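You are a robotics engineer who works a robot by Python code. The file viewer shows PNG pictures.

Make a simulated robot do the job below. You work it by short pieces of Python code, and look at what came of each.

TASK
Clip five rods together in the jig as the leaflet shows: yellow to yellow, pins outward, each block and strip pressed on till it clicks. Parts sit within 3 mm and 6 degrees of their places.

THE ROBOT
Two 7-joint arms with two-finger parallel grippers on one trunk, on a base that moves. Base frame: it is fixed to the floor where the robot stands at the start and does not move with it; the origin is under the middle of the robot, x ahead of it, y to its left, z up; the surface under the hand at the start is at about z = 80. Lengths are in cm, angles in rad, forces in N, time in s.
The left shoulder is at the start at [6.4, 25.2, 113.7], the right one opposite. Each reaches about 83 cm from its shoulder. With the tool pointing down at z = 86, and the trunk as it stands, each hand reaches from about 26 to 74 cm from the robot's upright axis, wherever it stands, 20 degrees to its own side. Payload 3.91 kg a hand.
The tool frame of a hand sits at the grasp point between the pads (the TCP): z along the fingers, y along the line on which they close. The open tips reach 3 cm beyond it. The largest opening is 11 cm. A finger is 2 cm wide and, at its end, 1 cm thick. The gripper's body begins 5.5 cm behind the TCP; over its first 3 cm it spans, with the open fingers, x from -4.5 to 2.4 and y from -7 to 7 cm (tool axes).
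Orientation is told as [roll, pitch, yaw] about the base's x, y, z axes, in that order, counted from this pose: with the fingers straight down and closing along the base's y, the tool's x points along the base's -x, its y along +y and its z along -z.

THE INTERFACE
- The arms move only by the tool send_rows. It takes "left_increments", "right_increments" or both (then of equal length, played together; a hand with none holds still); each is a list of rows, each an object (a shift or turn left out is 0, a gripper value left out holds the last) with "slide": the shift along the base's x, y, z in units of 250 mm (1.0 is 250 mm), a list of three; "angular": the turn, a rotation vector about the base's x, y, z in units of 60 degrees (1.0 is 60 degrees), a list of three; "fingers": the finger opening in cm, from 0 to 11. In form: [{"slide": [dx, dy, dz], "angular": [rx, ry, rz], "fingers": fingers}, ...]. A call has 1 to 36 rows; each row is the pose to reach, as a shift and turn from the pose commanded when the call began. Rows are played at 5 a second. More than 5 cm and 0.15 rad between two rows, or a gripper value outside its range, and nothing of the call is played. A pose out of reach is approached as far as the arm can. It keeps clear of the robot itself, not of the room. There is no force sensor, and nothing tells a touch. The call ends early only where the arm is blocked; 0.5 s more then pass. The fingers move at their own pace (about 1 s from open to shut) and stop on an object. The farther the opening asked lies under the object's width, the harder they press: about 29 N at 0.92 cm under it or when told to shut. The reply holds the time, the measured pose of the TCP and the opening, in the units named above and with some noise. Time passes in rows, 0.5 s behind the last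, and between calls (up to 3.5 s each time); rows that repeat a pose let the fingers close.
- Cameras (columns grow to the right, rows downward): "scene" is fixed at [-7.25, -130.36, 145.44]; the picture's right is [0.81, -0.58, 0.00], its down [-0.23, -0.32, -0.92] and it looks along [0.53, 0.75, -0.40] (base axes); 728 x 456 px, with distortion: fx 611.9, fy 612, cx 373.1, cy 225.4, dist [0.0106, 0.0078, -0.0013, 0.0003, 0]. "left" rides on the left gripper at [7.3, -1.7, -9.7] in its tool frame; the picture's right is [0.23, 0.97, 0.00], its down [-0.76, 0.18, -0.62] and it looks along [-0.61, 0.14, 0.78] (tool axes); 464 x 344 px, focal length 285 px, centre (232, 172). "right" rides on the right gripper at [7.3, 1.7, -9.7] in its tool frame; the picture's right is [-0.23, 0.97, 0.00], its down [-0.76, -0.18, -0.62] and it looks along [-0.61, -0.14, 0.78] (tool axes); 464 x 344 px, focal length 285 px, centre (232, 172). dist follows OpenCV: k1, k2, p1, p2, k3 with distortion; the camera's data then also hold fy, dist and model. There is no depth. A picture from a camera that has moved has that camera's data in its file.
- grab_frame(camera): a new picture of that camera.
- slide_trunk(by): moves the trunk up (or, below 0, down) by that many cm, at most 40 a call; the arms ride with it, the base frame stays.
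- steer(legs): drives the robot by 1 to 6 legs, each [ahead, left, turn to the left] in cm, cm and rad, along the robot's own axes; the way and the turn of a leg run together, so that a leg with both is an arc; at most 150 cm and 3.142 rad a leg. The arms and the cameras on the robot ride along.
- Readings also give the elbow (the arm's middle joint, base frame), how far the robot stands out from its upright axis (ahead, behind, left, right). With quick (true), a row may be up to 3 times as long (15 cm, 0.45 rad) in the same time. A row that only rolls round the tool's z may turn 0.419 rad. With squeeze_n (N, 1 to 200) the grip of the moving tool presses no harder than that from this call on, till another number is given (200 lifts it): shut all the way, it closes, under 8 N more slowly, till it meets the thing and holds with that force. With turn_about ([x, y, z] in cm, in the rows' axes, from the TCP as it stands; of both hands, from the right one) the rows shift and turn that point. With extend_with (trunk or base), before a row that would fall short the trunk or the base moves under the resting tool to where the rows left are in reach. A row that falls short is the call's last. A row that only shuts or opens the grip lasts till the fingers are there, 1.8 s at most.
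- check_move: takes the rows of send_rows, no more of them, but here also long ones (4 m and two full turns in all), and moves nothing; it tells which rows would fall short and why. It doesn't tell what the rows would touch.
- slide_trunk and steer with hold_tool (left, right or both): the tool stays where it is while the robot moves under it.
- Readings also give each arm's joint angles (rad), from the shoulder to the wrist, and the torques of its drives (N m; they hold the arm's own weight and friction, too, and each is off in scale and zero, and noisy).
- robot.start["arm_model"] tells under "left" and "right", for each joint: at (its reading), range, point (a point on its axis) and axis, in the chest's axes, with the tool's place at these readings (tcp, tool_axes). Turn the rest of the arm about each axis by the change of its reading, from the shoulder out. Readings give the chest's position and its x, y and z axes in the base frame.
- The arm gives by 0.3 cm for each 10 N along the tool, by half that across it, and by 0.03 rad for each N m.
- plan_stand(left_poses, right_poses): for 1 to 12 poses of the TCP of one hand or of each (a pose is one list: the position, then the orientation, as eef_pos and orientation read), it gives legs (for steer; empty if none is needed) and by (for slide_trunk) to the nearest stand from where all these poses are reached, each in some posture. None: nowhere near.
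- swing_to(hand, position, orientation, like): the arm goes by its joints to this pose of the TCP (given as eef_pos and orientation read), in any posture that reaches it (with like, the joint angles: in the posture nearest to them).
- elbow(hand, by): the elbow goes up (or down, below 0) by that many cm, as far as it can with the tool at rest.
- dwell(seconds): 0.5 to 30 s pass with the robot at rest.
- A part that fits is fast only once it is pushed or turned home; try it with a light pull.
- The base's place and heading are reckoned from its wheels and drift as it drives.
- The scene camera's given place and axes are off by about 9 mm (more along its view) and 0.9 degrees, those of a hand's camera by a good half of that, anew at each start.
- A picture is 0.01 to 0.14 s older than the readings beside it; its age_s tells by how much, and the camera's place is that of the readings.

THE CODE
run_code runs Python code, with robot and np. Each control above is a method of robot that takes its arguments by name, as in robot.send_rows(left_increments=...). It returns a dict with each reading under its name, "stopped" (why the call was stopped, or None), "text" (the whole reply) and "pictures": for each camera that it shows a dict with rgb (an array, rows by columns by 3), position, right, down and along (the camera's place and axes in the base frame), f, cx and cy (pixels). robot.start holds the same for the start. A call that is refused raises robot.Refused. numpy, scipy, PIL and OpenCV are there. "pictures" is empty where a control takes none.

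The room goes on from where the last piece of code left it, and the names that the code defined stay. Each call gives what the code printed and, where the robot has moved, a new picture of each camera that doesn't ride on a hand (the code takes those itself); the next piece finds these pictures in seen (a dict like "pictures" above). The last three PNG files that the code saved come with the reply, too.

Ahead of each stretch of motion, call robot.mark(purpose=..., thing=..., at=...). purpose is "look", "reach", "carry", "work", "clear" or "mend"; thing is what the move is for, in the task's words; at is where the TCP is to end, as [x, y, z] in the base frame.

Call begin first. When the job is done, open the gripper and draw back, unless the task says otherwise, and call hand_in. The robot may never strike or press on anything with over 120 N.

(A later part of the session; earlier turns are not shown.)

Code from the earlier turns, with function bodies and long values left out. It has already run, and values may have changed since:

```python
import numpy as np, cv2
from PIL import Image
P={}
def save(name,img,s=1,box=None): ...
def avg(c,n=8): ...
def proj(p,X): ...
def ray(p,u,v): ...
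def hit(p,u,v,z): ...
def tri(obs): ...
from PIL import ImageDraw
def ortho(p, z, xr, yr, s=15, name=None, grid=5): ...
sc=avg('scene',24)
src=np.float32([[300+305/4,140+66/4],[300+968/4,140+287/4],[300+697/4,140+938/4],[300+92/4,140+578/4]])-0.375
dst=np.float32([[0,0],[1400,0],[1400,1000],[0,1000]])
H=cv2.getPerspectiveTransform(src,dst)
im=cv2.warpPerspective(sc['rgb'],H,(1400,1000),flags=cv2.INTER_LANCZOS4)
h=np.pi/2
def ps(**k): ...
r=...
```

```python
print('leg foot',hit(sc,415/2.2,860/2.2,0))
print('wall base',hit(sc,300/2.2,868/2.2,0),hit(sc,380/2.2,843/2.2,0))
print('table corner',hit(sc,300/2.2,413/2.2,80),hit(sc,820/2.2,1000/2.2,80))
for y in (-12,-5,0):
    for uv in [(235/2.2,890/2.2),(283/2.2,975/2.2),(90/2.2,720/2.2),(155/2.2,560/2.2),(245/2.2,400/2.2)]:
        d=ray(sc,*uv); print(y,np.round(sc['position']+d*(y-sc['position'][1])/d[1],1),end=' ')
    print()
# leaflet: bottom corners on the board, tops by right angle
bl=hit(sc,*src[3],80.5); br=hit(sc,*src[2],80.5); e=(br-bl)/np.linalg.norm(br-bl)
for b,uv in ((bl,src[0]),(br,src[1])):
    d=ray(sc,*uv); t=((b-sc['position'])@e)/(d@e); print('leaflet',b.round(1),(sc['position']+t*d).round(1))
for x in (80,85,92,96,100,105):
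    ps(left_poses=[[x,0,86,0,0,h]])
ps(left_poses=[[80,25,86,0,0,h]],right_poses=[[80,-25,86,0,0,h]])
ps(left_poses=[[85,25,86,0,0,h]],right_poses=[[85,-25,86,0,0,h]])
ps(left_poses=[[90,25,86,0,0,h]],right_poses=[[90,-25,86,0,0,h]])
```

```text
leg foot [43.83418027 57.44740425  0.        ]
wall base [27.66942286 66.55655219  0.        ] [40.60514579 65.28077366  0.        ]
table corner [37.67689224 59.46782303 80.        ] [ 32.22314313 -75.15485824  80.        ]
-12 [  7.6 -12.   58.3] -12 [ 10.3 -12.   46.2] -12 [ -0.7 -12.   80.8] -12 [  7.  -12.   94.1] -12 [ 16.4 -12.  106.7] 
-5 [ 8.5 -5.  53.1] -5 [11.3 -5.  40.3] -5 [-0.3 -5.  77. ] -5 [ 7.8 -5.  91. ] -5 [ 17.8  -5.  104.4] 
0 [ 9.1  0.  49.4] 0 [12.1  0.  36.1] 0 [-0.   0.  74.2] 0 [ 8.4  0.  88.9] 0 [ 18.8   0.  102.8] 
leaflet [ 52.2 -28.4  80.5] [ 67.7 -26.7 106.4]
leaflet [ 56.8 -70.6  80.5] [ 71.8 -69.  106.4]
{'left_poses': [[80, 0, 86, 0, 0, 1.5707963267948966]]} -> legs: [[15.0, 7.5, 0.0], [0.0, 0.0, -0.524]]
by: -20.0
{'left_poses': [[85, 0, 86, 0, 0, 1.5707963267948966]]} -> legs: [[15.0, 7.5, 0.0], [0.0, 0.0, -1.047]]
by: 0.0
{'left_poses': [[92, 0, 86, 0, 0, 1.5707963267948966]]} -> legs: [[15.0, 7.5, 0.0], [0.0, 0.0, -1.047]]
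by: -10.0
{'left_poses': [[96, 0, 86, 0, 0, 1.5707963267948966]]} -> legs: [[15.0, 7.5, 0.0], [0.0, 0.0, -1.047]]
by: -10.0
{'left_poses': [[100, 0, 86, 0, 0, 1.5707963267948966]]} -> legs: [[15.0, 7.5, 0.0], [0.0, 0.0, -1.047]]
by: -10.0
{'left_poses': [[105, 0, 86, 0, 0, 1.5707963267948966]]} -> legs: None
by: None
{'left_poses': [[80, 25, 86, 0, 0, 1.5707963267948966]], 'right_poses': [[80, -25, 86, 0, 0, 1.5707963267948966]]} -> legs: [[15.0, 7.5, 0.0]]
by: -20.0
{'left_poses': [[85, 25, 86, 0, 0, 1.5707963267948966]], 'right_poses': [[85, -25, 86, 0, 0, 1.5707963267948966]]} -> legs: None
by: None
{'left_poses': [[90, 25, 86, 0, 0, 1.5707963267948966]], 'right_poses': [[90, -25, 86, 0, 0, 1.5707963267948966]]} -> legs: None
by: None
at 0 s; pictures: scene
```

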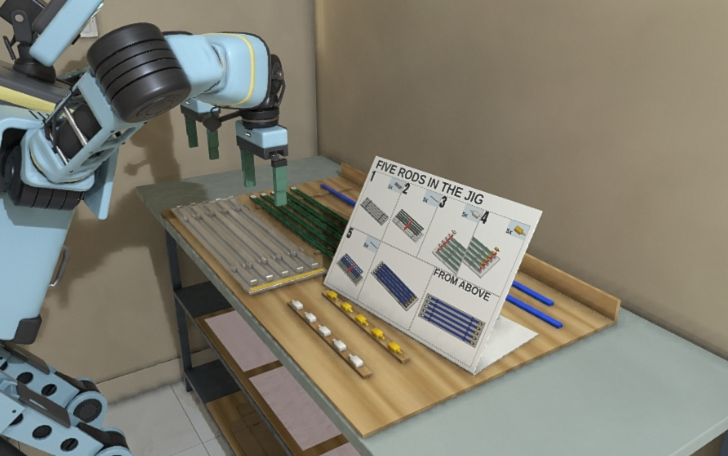

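```python
from scipy.spatial.transform import Rotation as Ro
from scipy.optimize import least_squares
AM=robot.start['arm_model']
R0=np.diag([-1.,1,-1])
def Rof(o): return Ro.from_euler('xyz',o).as_matrix()@R0
def oof(R): return Ro.from_matrix(R@R0.T).as_euler('xyz')
def fk(hand,q):
    m=AM[hand];R=np.eye(3);t=np.zeros(3);pts=[];axs=[]
    for i in range(7):
        a=np.array(m['axis'][i]);a=a/np.linalg.norm(a);p=np.array(m['point'][i])
        pts.append(R@p+t);axs.append(R@a)
        Ri=Ro.from_rotvec(a*(q[i]-m['at'][i])).as_matrix()
        t=R@(p-Ri@p)+t;R=R@Ri
    return R@np.array(m['tcp'])+t,R@np.array(m['tool_axes']).T,np.array(pts),np.array(axs)
ST=dict(robot.start)
def chest(st=None):
    st=st or ST
    return np.array(st['chest position']),np.array(st['chest axes']).T
c,C=chest()
for hd in ('left','right'):
    p,R,pts,_=fk(hd,ST[hd+'_joint angles']);print(c+C@p,oof(C@R),(c+pts@C.T).round(1))
def mkrows(hand,poses,p0=None,R_0=None):
    if p0 is None: p0,R_0=CMD[hand]
    rows=[]
    for p,R,g in poses:
        r={'slide':((np.array(p)-p0)/25).tolist(),'angular':(Ro.from_matrix(R@R_0.T).as_rotvec()/(np.pi/3)).tolist()}
        if g is not None: r['fingers']=float(g)
        rows.append(r)
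    return rows
CMD={hd:(np.array(ST[hd+'_eef_pos']),Rof([0,0,0])) for hd in ('left','right')}
def chk(hand,poses):
    r=robot.check_move(**{hand+'_increments':mkrows(hand,[(p,Rof(o),None) for p,o in poses])}); return r['text']
for tgt in ([60,1,86],[64,1,86],[68,1,86],[72,1,86],[76,1,86],[70,25,86],[74,25,86],[80,25,86],[29,1,86],[24,1,86]):
    print(tgt,chk('left',[([45,2,98],[0,0,h]),(tgt,[0,0,h])]))
```

```text
[ 42.92761483   2.882277   107.84512806] [ 0.00024297 -0.00079244 -0.00142944] [[  6.2  18.2 113.7]
 [  6.2  25.2 113.7]
 [ 15.5  28.3 115.5]
 [ 38.1  32.7 120.5]
 [ 41.6  23.4 123. ]
 [ 42.9   2.9 126.9]
 [ 42.9   2.9 121.4]]
[ 39.92743068 -33.21261984 108.97116061] [-0.00070183 -0.00027176 -0.00103007] [[  6.2 -18.2 113.7]
 [  6.2 -25.2 113.7]
 [  8.1 -33.2 119.3]
 [ 15.3 -51.2 132.6]
 [ 24.4 -46.6 132.2]
 [ 39.9 -33.2 128. ]
 [ 39.9 -33.2 122.5]]
[60, 1, 86] every row is in reach
[64, 1, 86] every row is in reach
[68, 1, 86] left hand would fall short: row 2 (row 2: the arm is stretched; short by 2.5 cm and 0.0 rad; the last pose is in reach with the trunk moved by -15.0 cm; with extend_with the robot looks for a place from which the rows are in reach)
[72, 1, 86] left hand would fall short: row 2 (row 2: the arm is stretched; short by 6.5 cm and 0.0 rad; no clear posture reaches the last pose from here; it does with the base 10.0 cm ahead and 0.0 to the left and the trunk moved by -15.0; with extend_with the robot looks for a place from which the rows are in reach)
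[76, 1, 86] left hand would fall short: row 2 (row 2: the arm is stretched; short by 10.7 cm and 0.0 rad; no clear posture reaches the last pose from here; it does with the base 20.0 cm ahead and 0.0 to the left; with extend_with the robot looks for a place from which the rows are in reach)
[70, 25, 86] every row is in reach
[74, 25, 86] left hand would fall short: row 2 (row 2: the arm is stretched; short by 5.0 cm and 0.0 rad; the last pose is in reach with the trunk moved by -25.0 cm; with extend_with the robot looks for a place from which the rows are in reach)
[80, 25, 86] left hand would fall short: row 2 (row 2: the arm is stretched; short by 12.0 cm and 0.0 rad; no clear posture reaches the last pose from here; it does with the base 20.0 cm ahead and 0.0 to the left; with extend_with the robot looks for a place from which the rows are in reach)
[29, 1, 86] every row is in reach
[24, 1, 86] every row is in reach
at 0 s; pictures: scene
```

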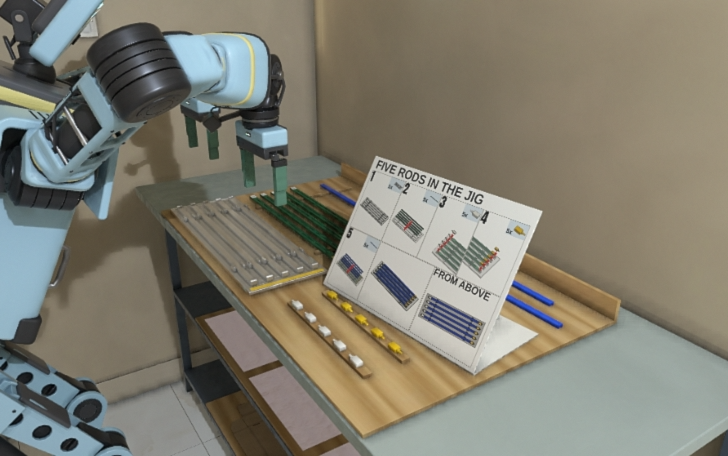

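```python
def Rz(a): return Ro.from_euler('z',a).as_matrix()
def ik(hand,p,R,c,C,q0,w=0.02):
    lo,hi=np.array(AM[hand]['range']).T
    pc=C.T@(np.array(p)-c);Rc=C.T@R
    def f(q):
        t,Rq,_,_=fk(hand,q)
        return np.r_[t-pc,20*Ro.from_matrix(Rq@Rc.T).as_rotvec(),w*(q-q0)]
    s=least_squares(f,np.clip(q0,lo+.06,hi-.06),bounds=(lo+.05,hi-.05),max_nfev=60)
    q=s.x;_,_,pts,_=fk(hand,q)
    return q,np.linalg.norm(s.fun[:6]),c+pts@C.T
c0,C0=chest(robot.start)
T={'lane1':[43,1,86],'rod5':[77,1,86],'rod5up':[77,1,94],'wl1':[44,25,87],'wl5':[59,25,87],'yl1':[42,-22,87],'yl1up':[42,-22,93],'yl5':[57,-22,87],'wb1':[45,-36,85],'wb5':[44,-59,85],'yb5':[52,-59,85],'yb5up':[52,-59,93]}
for st in [(6,-32,-25),(8,-30,-22),(5,-30,-30)]:
    Rb=Rz(np.radians(st[2]));c=Rb@c0+[st[0],st[1],0];C=Rb@C0
    print(st,'right hand',(Rb@[40,-33.2,109]+[st[0],st[1],0]).round())
    q0=np.array([1.9,0.9,-1.2,1.6,-1.5,1.5,-1.])
    for k,p in T.items():
        q,e,pts=ik('left',p,Rof([0,0,1.52]),c,C,q0)
        print('  ',k,round(e,2),q.round(2),'elbow',pts[3].round(),'d',round(np.linalg.norm(pts[5]-pts[1]),1))
print(robot.plan_stand(left_poses=[list(p)+[0,0,1.52] for p in T.values()])['text'])
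```

```text
(6, -32, -25) right hand [ 28. -79. 109.]
   lane1 0.92 [ 1.76  2.06 -1.76  2.46 -1.81  1.2  -0.76] elbow [ 24.  21. 117.] d 27.1
   rod5 0.0 [ 1.7   1.21 -1.35  1.16 -1.64  1.43 -1.24] elbow [ 48.  10. 109.] d 56.8
   rod5up 0.0 [ 1.84  1.23 -1.31  1.2  -1.66  1.62 -1.23] elbow [ 48.  10. 112.] d 56.2
   wl1 0.0 [ 1.84  2.31 -1.77  1.85 -1.53  1.2  -1.66] elbow [ 16.  21. 117.] d 43.4
   wl5 0.0 [ 1.76  1.87 -1.65  1.42 -1.43  1.25 -1.67] elbow [ 30.  21. 115.] d 52.5
   yl1 2.64 [ 0.99  0.92 -0.74  2.46 -1.93  1.96  0.05] elbow [45.  6. 96.] d 27.1
   yl1up 3.48 [ 1.32  0.97 -0.85  2.46 -1.62  1.96  0.18] elbow [ 49.   5. 102.] d 27.1
   yl5 0.0 [ 1.67  1.13 -1.38  2.11 -1.78  1.52 -0.22] elbow [ 49.   8. 108.] d 37.0
   wb1 0.0 [ 1.6   0.66 -1.42  2.2  -1.93  1.67  0.31] elbow [ 53.  -6. 102.] d 34.6
   wb5 0.0 [ 1.74 -0.02 -1.5   1.4  -1.87  1.59  0.22] elbow [ 50. -29. 104.] d 52.9
   yb5 0.0 [ 1.79 -0.   -1.5   1.17 -1.83  1.54 -0.01] elbow [ 50. -28. 106.] d 56.6
   yb5up 0.0 [ 1.93  0.01 -1.45  1.23 -1.72  1.64  0.02] elbow [ 51. -28. 110.] d 55.8
(8, -30, -22) right hand [ 33. -76. 109.]
   lane1 2.44 [ 1.82  1.94 -1.8   2.46 -1.78  1.26 -0.7 ] elbow [ 27.  24. 115.] d 27.1
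   rod5 0.0 [ 1.71  1.15 -1.36  1.25 -1.67  1.45 -1.14] elbow [ 49.  12. 109.] d 55.4
   rod5up 0.0 [ 1.85  1.18 -1.31  1.29 -1.66  1.63 -1.13] elbow [ 49.  13. 112.] d 54.7
   wl1 0.0 [ 1.8   2.29 -1.75  1.97 -1.56  1.18 -1.58] elbow [ 16.  23. 118.] d 40.5
   wl5 0.0 [ 1.73  1.86 -1.6   1.55 -1.47  1.24 -1.56] elbow [ 30.  24. 116.] d 49.9
   yl1 2.16 [ 1.17  0.81 -0.97  2.46 -1.94  1.96  0.18] elbow [48.  6. 96.] d 27.1
   yl1up 2.99 [ 1.45  0.82 -1.02  2.46 -1.64  1.96  0.3 ] elbow [ 51.   4. 101.] d 27.1
   yl5 0.0 [ 1.68  1.   -1.39  2.1  -1.8   1.56 -0.15] elbow [ 51.   8. 107.] d 37.0
   wb1 0.0 [ 1.61  0.51 -1.45  2.14 -1.93  1.69  0.34] elbow [ 54.  -7. 101.] d 36.1
   wb5 0.0 [ 1.75 -0.17 -1.52  1.27 -1.87  1.58  0.2 ] elbow [ 49. -29. 105.] d 55.1
   yb5 0.0 [ 1.79 -0.16 -1.51  1.04 -1.83  1.53 -0.04] elbow [ 49. -28. 106.] d 58.5
   yb5up 0.0 [ 1.94 -0.14 -1.47  1.1  -1.72  1.63 -0.01] elbow [ 50. -28. 111.] d 57.8
(5, -30, -30) right hand [ 23. -79. 109.]
   lane1 1.52 [ 2.17  2.22 -2.02  2.46 -1.84  1.44 -0.82] elbow [ 22.  22. 110.] d 27.1
   rod5 0.0 [ 1.67  1.31 -1.36  1.21 -1.61  1.4  -1.2 ] elbow [ 48.  11. 110.] d 56.0
   rod5up 0.0 [ 1.81  1.34 -1.3   1.25 -1.64  1.6  -1.19] elbow [ 48.  11. 112.] d 55.4
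   wl1 0.0 [ 1.85  2.42 -1.8   1.88 -1.54  1.19 -1.65] elbow [ 15.  21. 117.] d 42.6
   wl5 0.0 [ 1.8   1.98 -1.7   1.46 -1.43  1.24 -1.64] elbow [ 30.  21. 116.] d 51.7
   yl1 2.9 [ 0.94  0.96 -0.68  2.46 -1.92  1.95  0.1 ] elbow [46.  6. 96.] d 27.1
   yl1up 3.75 [ 1.26  1.01 -0.79  2.46 -1.61  1.96  0.22] elbow [ 50.   4. 102.] d 27.1
   yl5 0.0 [ 1.66  1.21 -1.38  2.12 -1.77  1.5  -0.19] elbow [ 50.   8. 109.] d 36.5
   wb1 0.0 [ 1.59  0.72 -1.41  2.2  -1.92  1.65  0.34] elbow [ 54.  -7. 102.] d 34.5
   wb5 0.0 [ 1.75  0.04 -1.48  1.39 -1.87  1.59  0.24] elbow [ 50. -29. 104.] d 53.0
   yb5 0.0 [ 1.79  0.06 -1.48  1.17 -1.83  1.54  0.  ] elbow [ 51. -28. 106.] d 56.7
   yb5up 0.0 [ 1.94  0.08 -1.46  1.22 -1.7   1.63  0.04] elbow [ 52. -28. 111.] d 55.9
legs: [[0.0, -30.0, 0.0], [0.0, 0.0, -0.524]]
by: 0.0
at 0 s; pictures: scene
```

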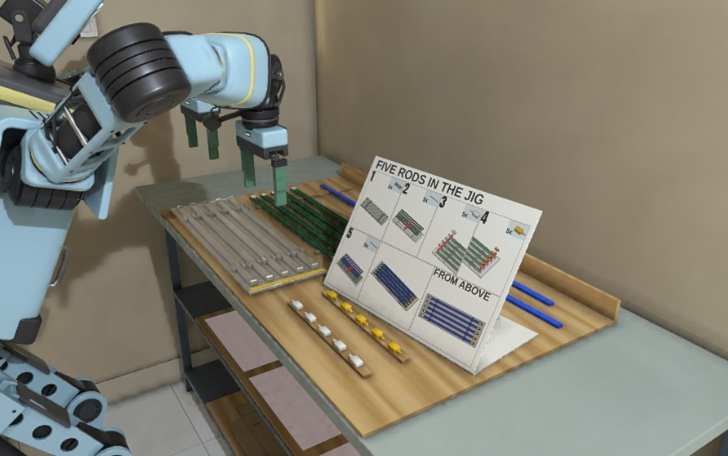

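```python
def upd(r):
    global ST
    ST={k:v for k,v in r.items() if k!='pictures'}
    return r
def show(r=None,hand='left'):
    r=r or ST
    print('t',r['time_s'],'stop',r['stopped'],'pos',r[hand+'_eef_pos'],'ori',r[hand+'_orientation'],'gap',r[hand+'_finger_gap'],'\n  q',r[hand+'_joint angles'],'elb',r[hand+'_elbow'],'\n  tau',r[hand+'_joint torques'],'base',r['robot x, y, heading'],'chest',r['chest position'])
V=[]
def view(name,c='left',n=8):
    rs=[robot.grab_frame(camera=c) for _ in range(n)]
    ps=[r['pictures'][c] for r in rs]
    p=dict(ps[-1]); p['rgb']=np.mean([q['rgb'].astype(float) for q in ps],0).round().astype(np.uint8)
    for k in ['position','right','down','along']: p[k]=np.mean([q[k] for q in ps],0)
    p['name']=name;p['cam']=c
    if c!='scene':
        A=np.array([r[c+'_eef_pos'] for r in rs]);O=np.array([r[c+'_orientation'] for r in rs])
        p['tcp']=A.mean(0);p['R']=Rof(O.mean(0));p['gap']=np.mean([r[c+'_finger_gap'] for r in rs]);p['sd']=(A.std(0),O.std(0))
        p['tau']=np.mean([r[c+'_joint torques'] for r in rs],0);p['q']=np.mean([r[c+'_joint angles'] for r in rs],0)
    upd(rs[-1]);V.append(p)
    return p
v0=view('start',n=12);print(v0['tcp'],v0['sd'],v0['R'].T@(v0['position']-v0['tcp']))
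vr0=view('start_r','right',n=12)
robot.mark(purpose='reach',thing='rod',at=[62.5,1,85])
r=upd(robot.steer(legs=[[7.9,-28.75,-0.489]],hold_tool='left'))
print(r['text'])
v1=view('stand',n=12)
save('l.png',v1['rgb'],2.5)
ortho(v1,82.5,(35,95),(-40,35),15,'lo.png')
```

```text
Traceback (most recent call last):
  File "code8", line 22, in <module>
    v0=view('start',n=12);print(v0['tcp'],v0['sd'],v0['R'].T@(v0['position']-v0['tcp']))
  File "code8", line 17, in view
    A=np.array([r[c+'_eef_pos'] for r in rs]);O=np.array([r[c+'_orientation'] for r in rs])
                ~^^^^^^^^^^^^^^
KeyError: 'left_eef_pos'
at 0 s; pictures: none, as the robot has not moved
```

```python
r=robot.grab_frame(camera='left');print(r.keys(),r['text'])
A=[]
for i in range(6):
    p=robot.grab_frame(camera='left')['pictures']['left'];A.append(np.r_[p['position'],p['right'],p['along']])
print(np.array(A))
r=robot.check_move(left_increments=[{'slide':[0,0,0]}]);print(r.keys())
print([a for a in dir(robot) if not a.startswith('_')])
```

```text
dict_keys(['stopped', 'text', 'taken', 'pictures']) taken
[[ 3.5860e+01  1.2500e+00  1.1757e+02 -2.2740e-01  9.7380e-01  1.0000e-04
   6.0640e-01  1.4170e-01 -7.8240e-01]
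 [ 3.5860e+01  1.2500e+00  1.1757e+02 -2.2740e-01  9.7380e-01  1.0000e-04
   6.0640e-01  1.4170e-01 -7.8240e-01]
 [ 3.5860e+01  1.2500e+00  1.1757e+02 -2.2740e-01  9.7380e-01  1.0000e-04
   6.0640e-01  1.4170e-01 -7.8240e-01]
 [ 3.5860e+01  1.2500e+00  1.1757e+02 -2.2740e-01  9.7380e-01  1.0000e-04
   6.0640e-01  1.4170e-01 -7.8240e-01]
 [ 3.5860e+01  1.2500e+00  1.1757e+02 -2.2740e-01  9.7380e-01  1.0000e-04
   6.0640e-01  1.4170e-01 -7.8240e-01]
 [ 3.5860e+01  1.2500e+00  1.1757e+02 -2.2740e-01  9.7380e-01  1.0000e-04
   6.0640e-01  1.4170e-01 -7.8240e-01]]
dict_keys(['stopped', 'text', 'every row is in reach', 'pictures'])
['Refused', 'start']
at 0 s; pictures: scene
```

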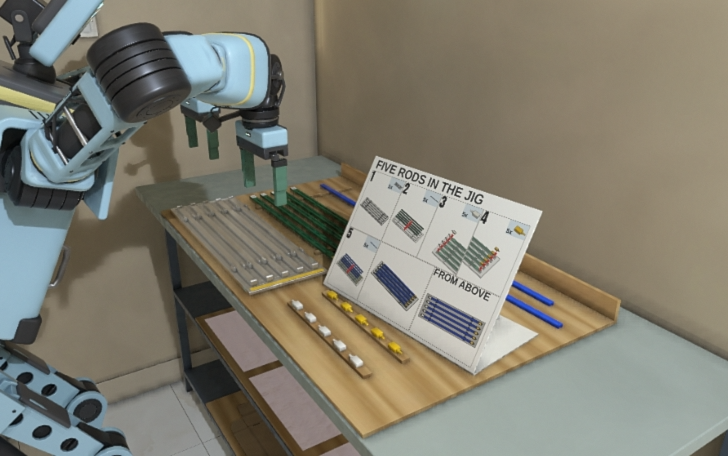

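```python
def nomext(c):
    s=1 if c=='left' else -1
    r=np.array([s*0.2268,0.9739,0]);a=np.array([-0.6068,s*0.1412,0.7821]);r/=np.linalg.norm(r);a-=r*(a@r);a/=np.linalg.norm(a)
    return np.array([7.304,-s*1.701,-9.7]),np.stack([r,np.cross(a,r),a],1)
def settool(p,c):
    t,E=nomext(c);Rc=Ro.from_matrix(np.stack([p['right'],p['down'],p['along']],1)).as_matrix()
    p['R']=Rc@E.T;p['tcp']=p['position']-p['R']@t;p['cam']=c
    return p
def view(name,c='left',n=8):
    p=avg(c,n);p['name']=name;p['cam']=c
    if c!='scene':
        settool(p,c);p['gap']=ST[c+'_finger_gap'];p['st']=dict(ST)
    V.append(p);return p
v0=view('start',n=12);print(v0['tcp'],oof(v0['R']))
vr0=view('start_r','right',n=12)
robot.mark(purpose='reach',thing='rod',at=[62.5,1,85])
r=upd(robot.steer(legs=[[7.9,-28.75,-0.489]],hold_tool='left'))
print(r['text'])
v1=view('stand',n=12);print(v1['tcp'],oof(v1['R']))
save('l.png',v1['rgb'],2.5)
ortho(v1,82.5,(35,95),(-40,35),15,'lo.png')
```

```text
[ 43.15924223   2.95565235 107.86723597] [3.48710915e-05 3.86648554e-04 5.90992984e-04]
time_s: 6.8
left_eef_pos: [43.77, 2.74, 107.8]
left_orientation: [-0.002, 0.0, -0.014]
left_finger_gap: 11.0
left_joint angles: [2.234, 1.967, -1.203, 2.32, -1.232, 2.016, -2.241]
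left_joint torques: [0.89, -3.89, 6.32, -1.23, -0.09, -0.02, 0.02]
left_elbow: [24.74, 22.92, 113.08]
right_eef_pos: [20.04, -77.62, 108.95]
right_orientation: [0.0, 0.0, -0.503]
right_finger_gap: 11.01
right_joint angles: [0.15, 2.203, 0.492, 2.086, 2.143, -1.368, 0.714]
right_joint torques: [7.64, 8.01, 5.28, -4.54, 0.0, 0.08, -0.04]
right_elbow: [-10.16, -81.44, 132.73]
trunk travel left (down, up): [-39.9, 11.5]
robot x, y, heading: [1.2, -28.68, -0.498]
stands out: [45.3, 29.1, 63.7, 59.4]
chest position: [4.86, -31.37, 114.51]
chest axes: [[0.7827, -0.4284, -0.4516], [0.4802, 0.8772, 0.0002], [0.396, -0.217, 0.8922]]
[ 43.7733257    2.80620156 107.92087024] [-0.00081309  0.0010618  -0.01189975]
at 7 s; pictures: scene, l.png, lo.png
```

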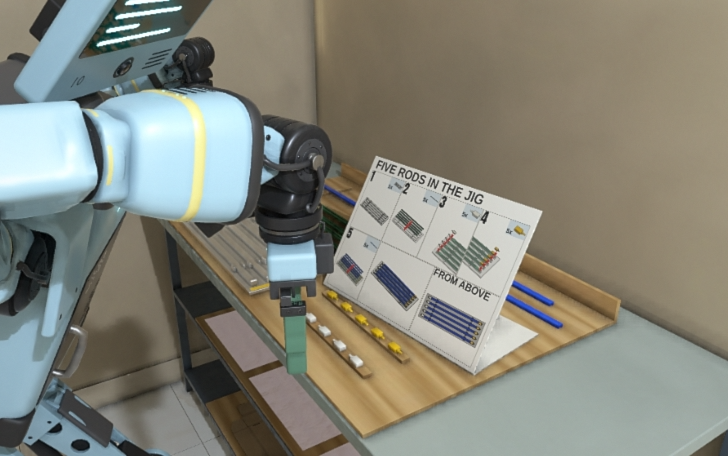

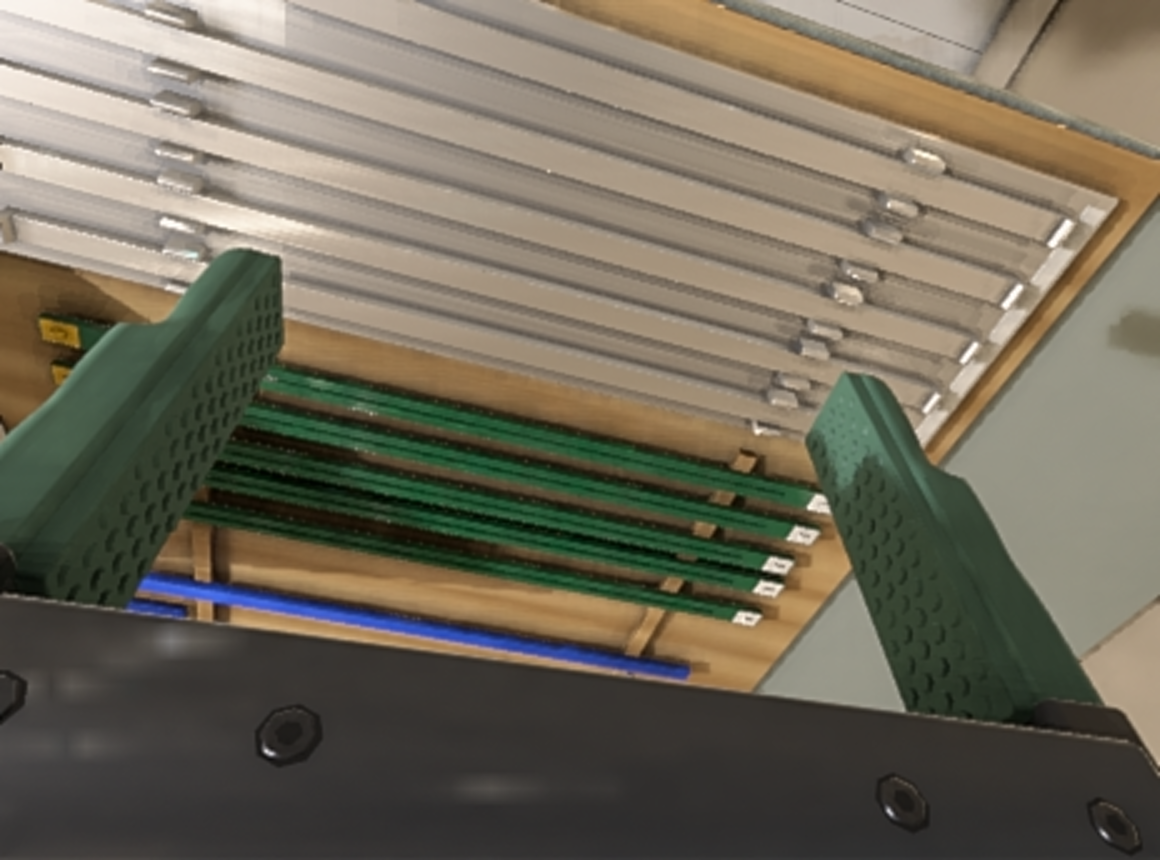

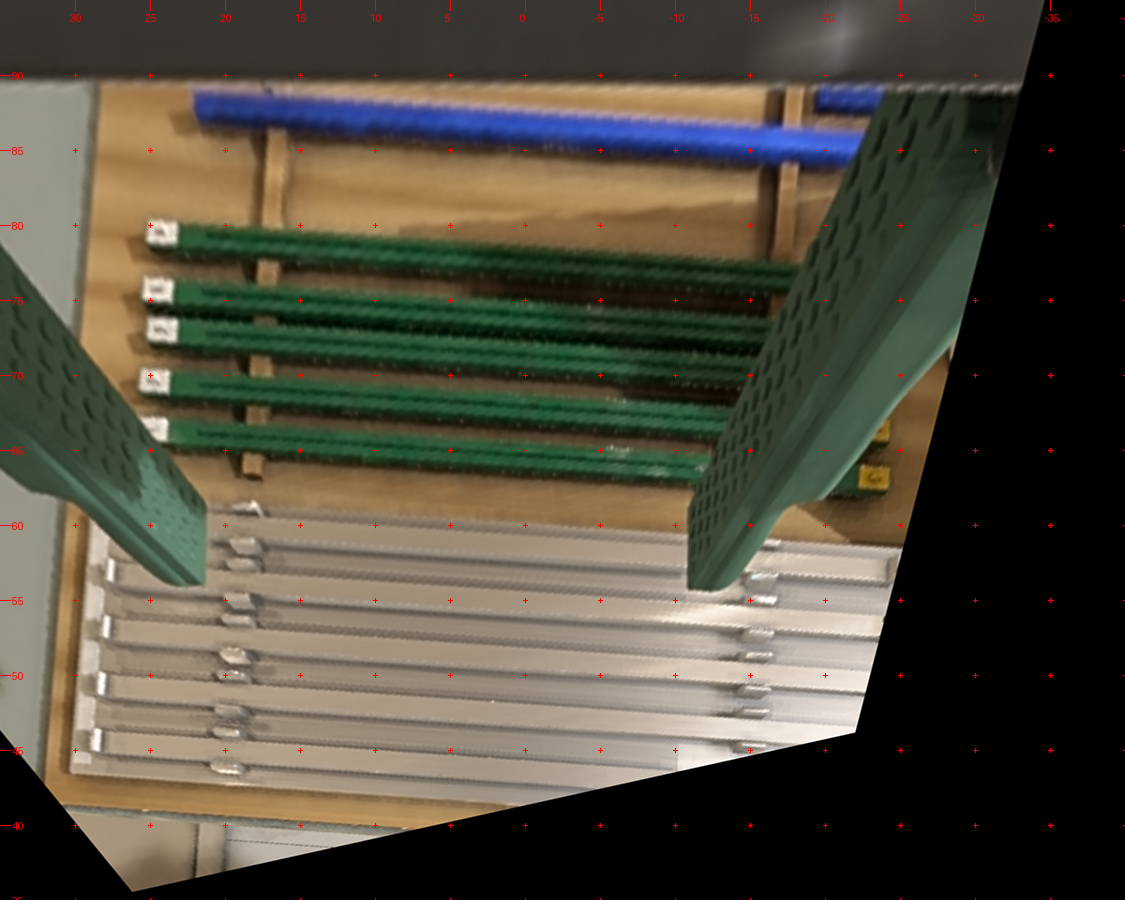

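```python
from scipy.spatial.transform import Slerp
from scipy.interpolate import PchipInterpolator
GAP={'left':11.,'right':11.}
CMD['left']=(v1['tcp'].copy(),v1['R'].copy())
def path(p0,R_0,g0,wps,vmax=3.6,wmax=0.13,nmin=2,ease=True):
    # wps: list of (pos,R,gap); smooth curve, eased at both ends
    Pp=[np.array(p0,float)]+[np.array(w[0],float) for w in wps];Rs=[R_0]+[w[1] for w in wps]
    G=[g0]
    for w in wps: G.append(G[-1] if w[2] is None else w[2])
    s=[0]
    for i in range(1,len(Pp)):
        a=np.linalg.norm(Ro.from_matrix(Rs[i]@Rs[i-1].T).as_rotvec())
        s.append(s[-1]+max(np.linalg.norm(Pp[i]-Pp[i-1])/vmax,a/wmax,0.4))
    s=np.array(s);f=PchipInterpolator(s,np.array(Pp)) if len(s)>2 else (lambda u:Pp[0]+(Pp[1]-Pp[0])*(u/s[-1]))
    sl=Slerp(s,Ro.from_matrix(np.array(Rs)))
    n=max(nmin,int(np.ceil(s[-1]))+(2 if ease else 0))
    while True:
        w=np.ones(n)
        if ease and n>2:
            w[0]=.55;w[-1]=.3
            if n>4: w[-2]=.7
        u=np.minimum(np.cumsum(w)/w.sum()*s[-1],s[-1])
        out=[(np.array(f(x)),sl(x).as_matrix(),float(np.interp(x,s,G))) for x in u]
        pp=[(Pp[0],R_0)]+[o[:2] for o in out]
        if all(np.linalg.norm(a[0]-b[0])<4.85 and np.linalg.norm(Ro.from_matrix(a[1]@b[1].T).as_rotvec())<.146 for a,b in zip(pp,pp[1:])): return out
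        n+=1
LOG=[]
def play(poses,hand='left',**kw):
    rows=mkrows(hand,poses)
    r=upd(robot.send_rows(**{hand+'_increments':rows},**kw))
    CMD[hand]=(np.array(poses[-1][0],float),poses[-1][1]);
    if poses[-1][2] is not None: GAP[hand]=poses[-1][2]
    LOG.append((CMD[hand],dict(ST)))
    if r['stopped']: print('STOPPED',r['stopped'],r['text'])
    return r
def go(wps,hand='left',vmax=3.6,nmin=2,**kw):
    return play(path(*CMD[hand],GAP[hand],wps,vmax=vmax,nmin=nmin),hand,**kw)
def Y(a): return Rof([0,0,a])
def rep(v,hand='left'):
    print(v['name'],'tcp',v['tcp'].round(2),oof(v['R']).round(4),'err',(v['tcp']-CMD[hand][0]).round(2),Ro.from_matrix(v['R']@CMD[hand][1].T).as_rotvec().round(4),'read-cam',(np.array(ST[hand+'_eef_pos'])-v['tcp']).round(2),'gap',ST[hand+'_finger_gap'],'t',ST['time_s'],'\n   q',ST[hand+'_joint angles'],'tau',ST[hand+'_joint torques'],'elb',ST[hand+'_elbow'],'chest',ST['chest position'])
go([([55,0.5,106],Y(0.1),9.)])
v2=view('way1');rep(v2)
save('l.png',v2['rgb'],2.5)
ortho(v2,82.5,(45,105),(-40,35),15,'lo.png')
```

```text
way1 tcp [ 55.09   0.38 105.78] [ 0.0028 -0.0013  0.0938] err [ 0.09 -0.12 -0.22] [ 0.0029 -0.001  -0.0062] read-cam [-0.16 -0.09 -0.01] gap 8.95 t 8.7 
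   q [1.847, 1.717, -1.042, 2.012, -1.4, 1.864, -2.218] tau [5.59, 2.35, 8.11, -0.37, -0.2, 0.11, 0.05] elb [32.82, 20.0, 115.24] chest [5.06, -31.4, 114.43]
at 9 s; pictures: scene, l.png, lo.png
```

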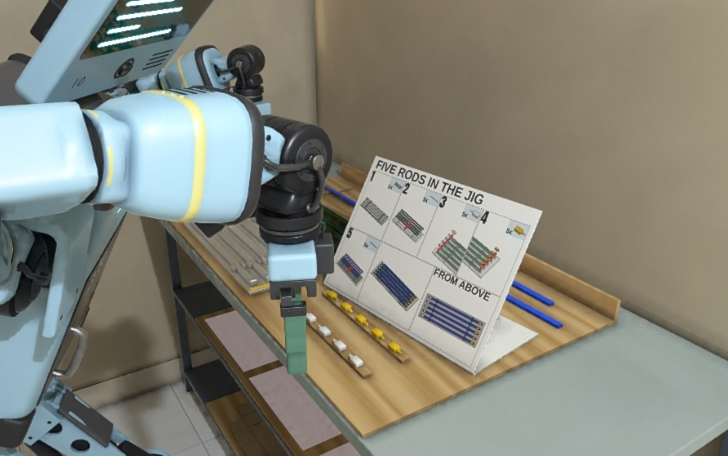

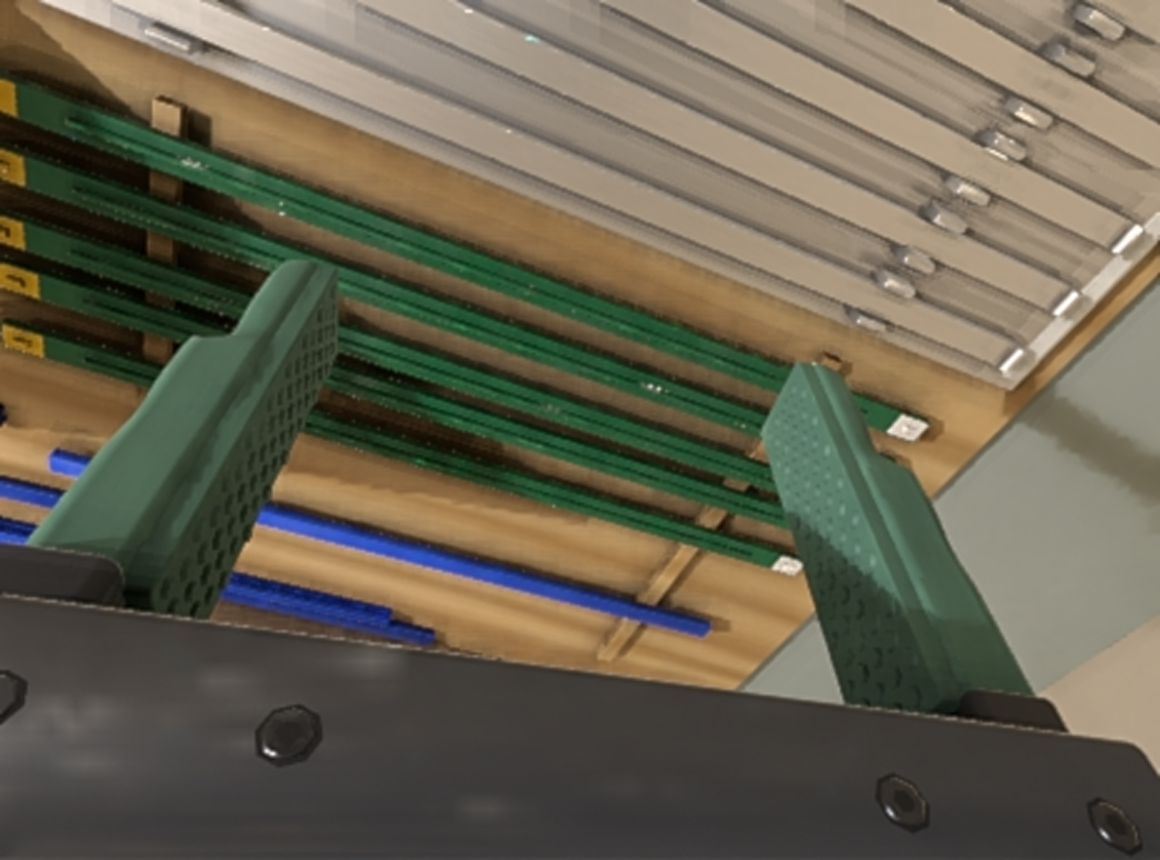

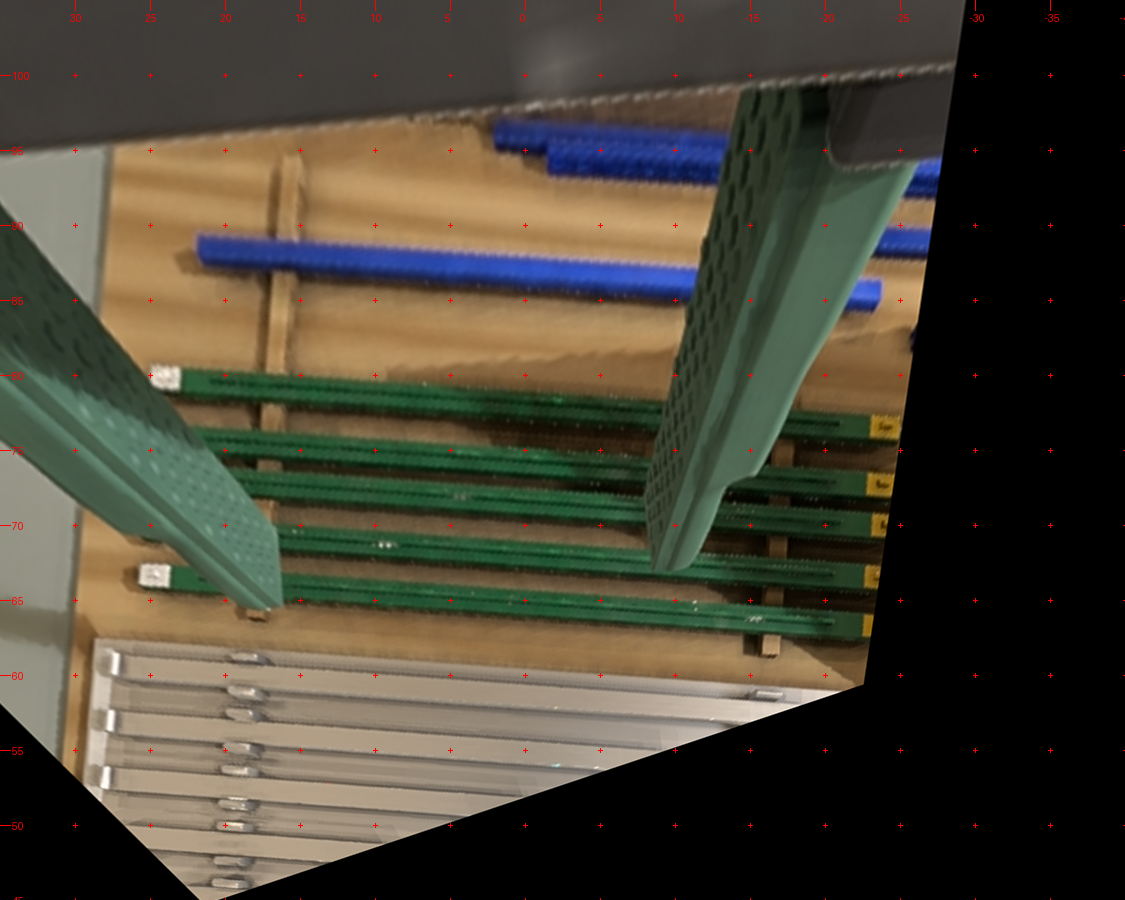

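```python
go([([61,0,102],Y(0.8),6.)])
v3=view('way2');rep(v3)
go([([64.5,0,97],Y(1.51),3.4)])
v4=view('pre1');rep(v4)
save('l3.png',v3['rgb'],2.5)
save('l4.png',v4['rgb'],2.5)
ortho(v4,82.5,(38,92),(-10,35),20,'lo.png')
```

```text
way2 tcp [ 6.1250e+01 -6.0000e-02  1.0191e+02] [ 0.004  -0.0017  0.7997] err [ 0.25 -0.06 -0.09] [ 0.004   0.0017 -0.0002] read-cam [-0.03 -0.12 -0.07] gap 5.93 t 10.9 
   q [1.747, 1.583, -1.059, 1.815, -1.515, 1.784, -1.604] tau [8.2, 4.17, 8.45, -0.19, -0.03, -0.06, -0.02] elb [36.8, 17.97, 114.39] chest [5.05, -31.41, 114.43]
pre1 tcp [64.76 -0.16 97.08] [1.7000e-03 3.0000e-04 1.5062e+00] err [ 0.26 -0.16  0.08] [-0.0002  0.0017 -0.0038] read-cam [-0.23  0.18 -0.25] gap 3.36 t 12.9 
   q [1.651, 1.513, -1.089, 1.688, -1.578, 1.667, -0.967] tau [9.81, 6.73, 8.74, 0.66, -0.17, -0.09, -0.06] elb [39.04, 16.74, 113.2] chest [5.05, -31.4, 114.43]
at 13 s; pictures: scene, l3.png, l4.png, lo.png
```

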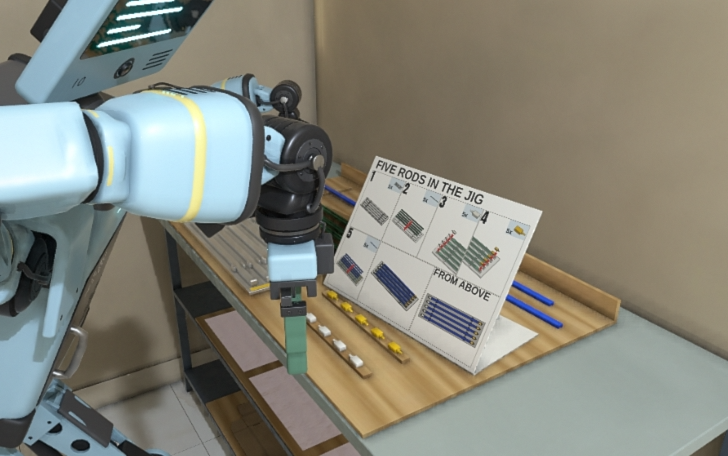

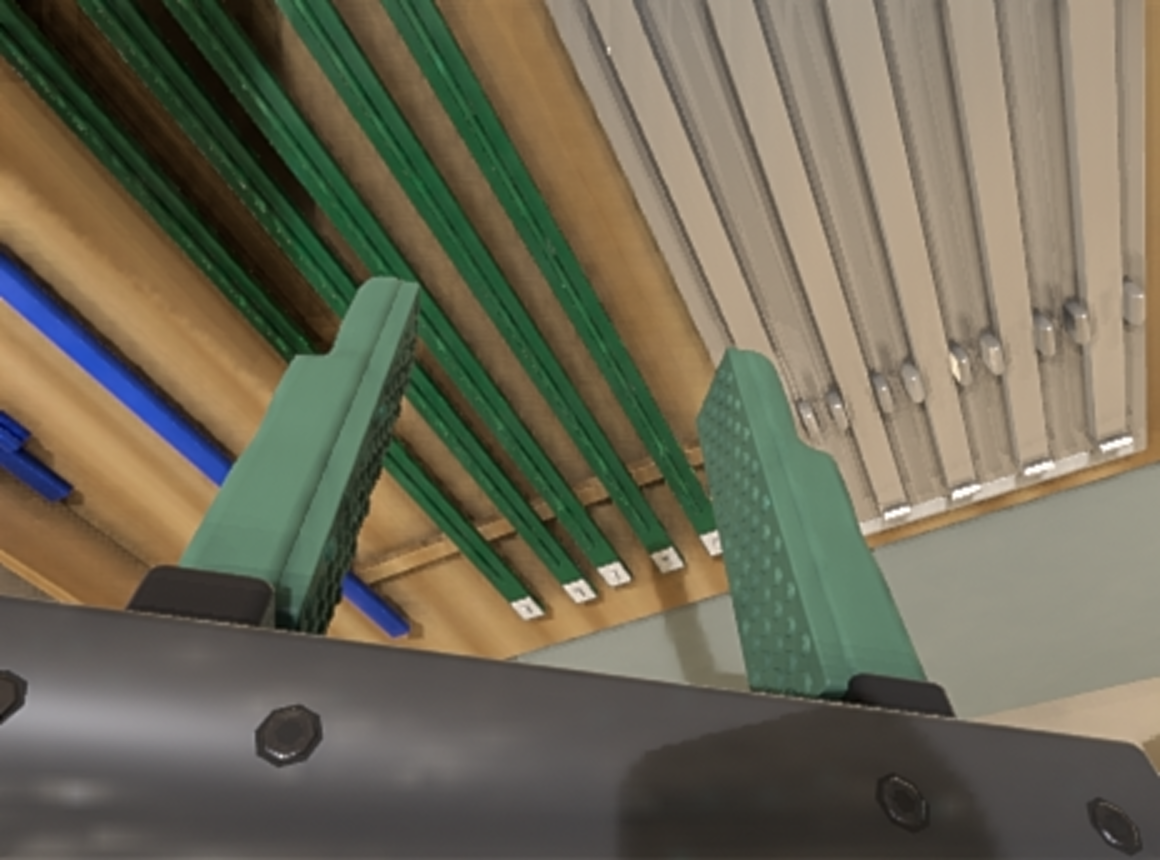

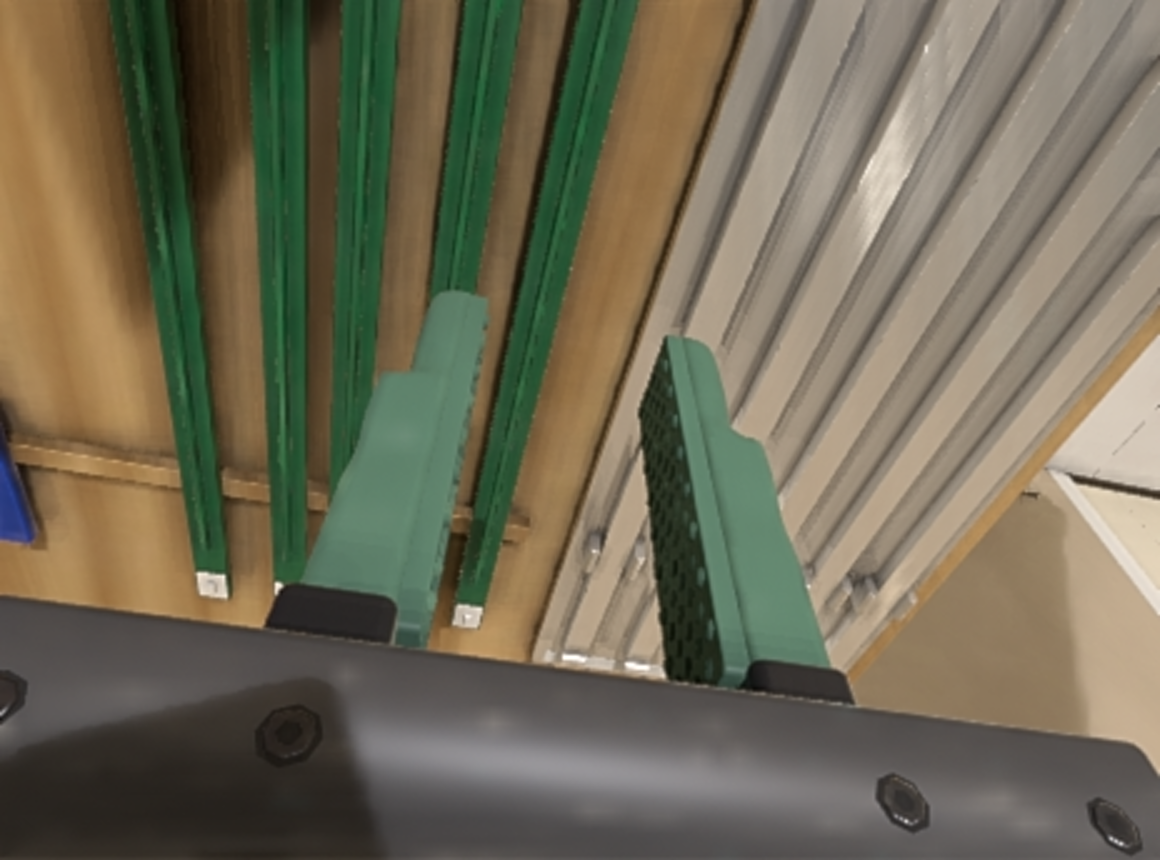

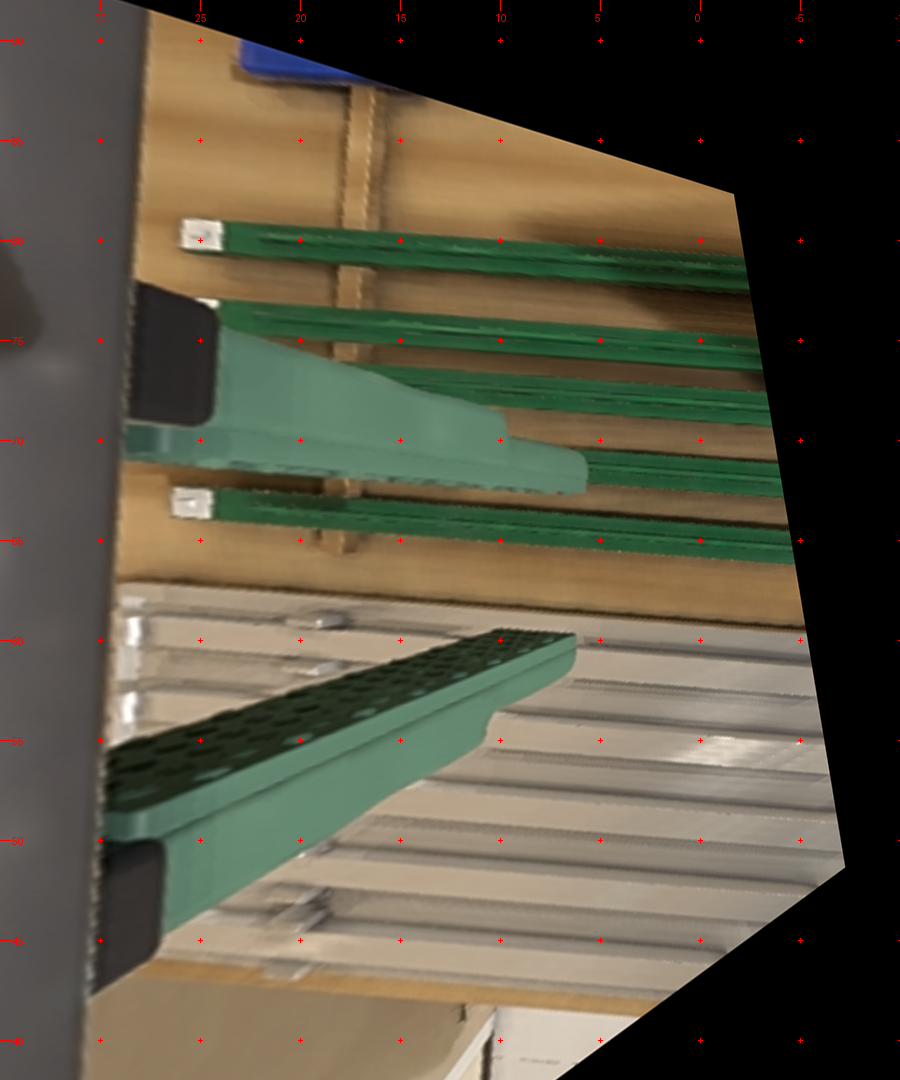

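```python
def crop(v,box,s,grid=10,marks=None,gain=1):
    x0,y0,x1,y1=box
    M=np.float32([[s,0,(-x0+.5)*s-.5],[0,s,(-y0+.5)*s-.5]])
    im=cv2.warpAffine(v['rgb'],M,(int((x1-x0)*s),int((y1-y0)*s)),flags=cv2.INTER_CUBIC)
    if gain!=1: im=np.clip(im.astype(float)*gain,0,255).astype(np.uint8)
    I=Image.fromarray(im);D=ImageDraw.Draw(I)
    T=lambda u,w:((u-x0+.5)*s,(w-y0+.5)*s)
    if grid:
        for u in range(-(-x0//grid)*grid,x1,grid):
            a,_=T(u,0);D.line([(a,0),(a,8)],fill=(255,0,0));D.text((a-8,9),str(u),fill=(255,0,0))
        for w in range(-(-y0//grid)*grid,y1,grid):
            _,b=T(0,w);D.line([(0,b),(8,b)],fill=(255,0,0));D.text((10,b-5),str(w),fill=(255,0,0))
    for m in marks or []:
        m=np.atleast_2d(m)
        if len(m)==1:
            a,b=T(*m[0]);D.ellipse([a-2,b-2,a+2,b+2],outline=(255,0,255))
        else: D.line([T(*q) for q in m],fill=(255,0,255))
    return I
def sheet(ims,name,cols=None):
    cols=cols or len(ims);w=max(i.width for i in ims);hh=max(i.height for i in ims);rows=-(-len(ims)//cols)
    S=Image.new('RGB',(w*cols,hh*rows))
    for k,i in enumerate(ims): S.paste(i,((k%cols)*w,(k//cols)*hh))
    S.save(name)
sheet([crop(v1,(70,90,130,170),8),crop(v1,(310,135,370,215),8),crop(v2,(90,90,150,170),8),crop(v2,(295,135,355,215),8),crop(v4,(145,105,205,185),8),crop(v4,(245,120,305,200),8)],'a.png',3)
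crop(v3,(0,150,60,215),14,gain=1.5).save('b.png')
crop(v2,(70,190,200,265),9,gain=1.5).save('c.png')
```

```text
at 13 s; pictures: a.png, b.png, c.png
```

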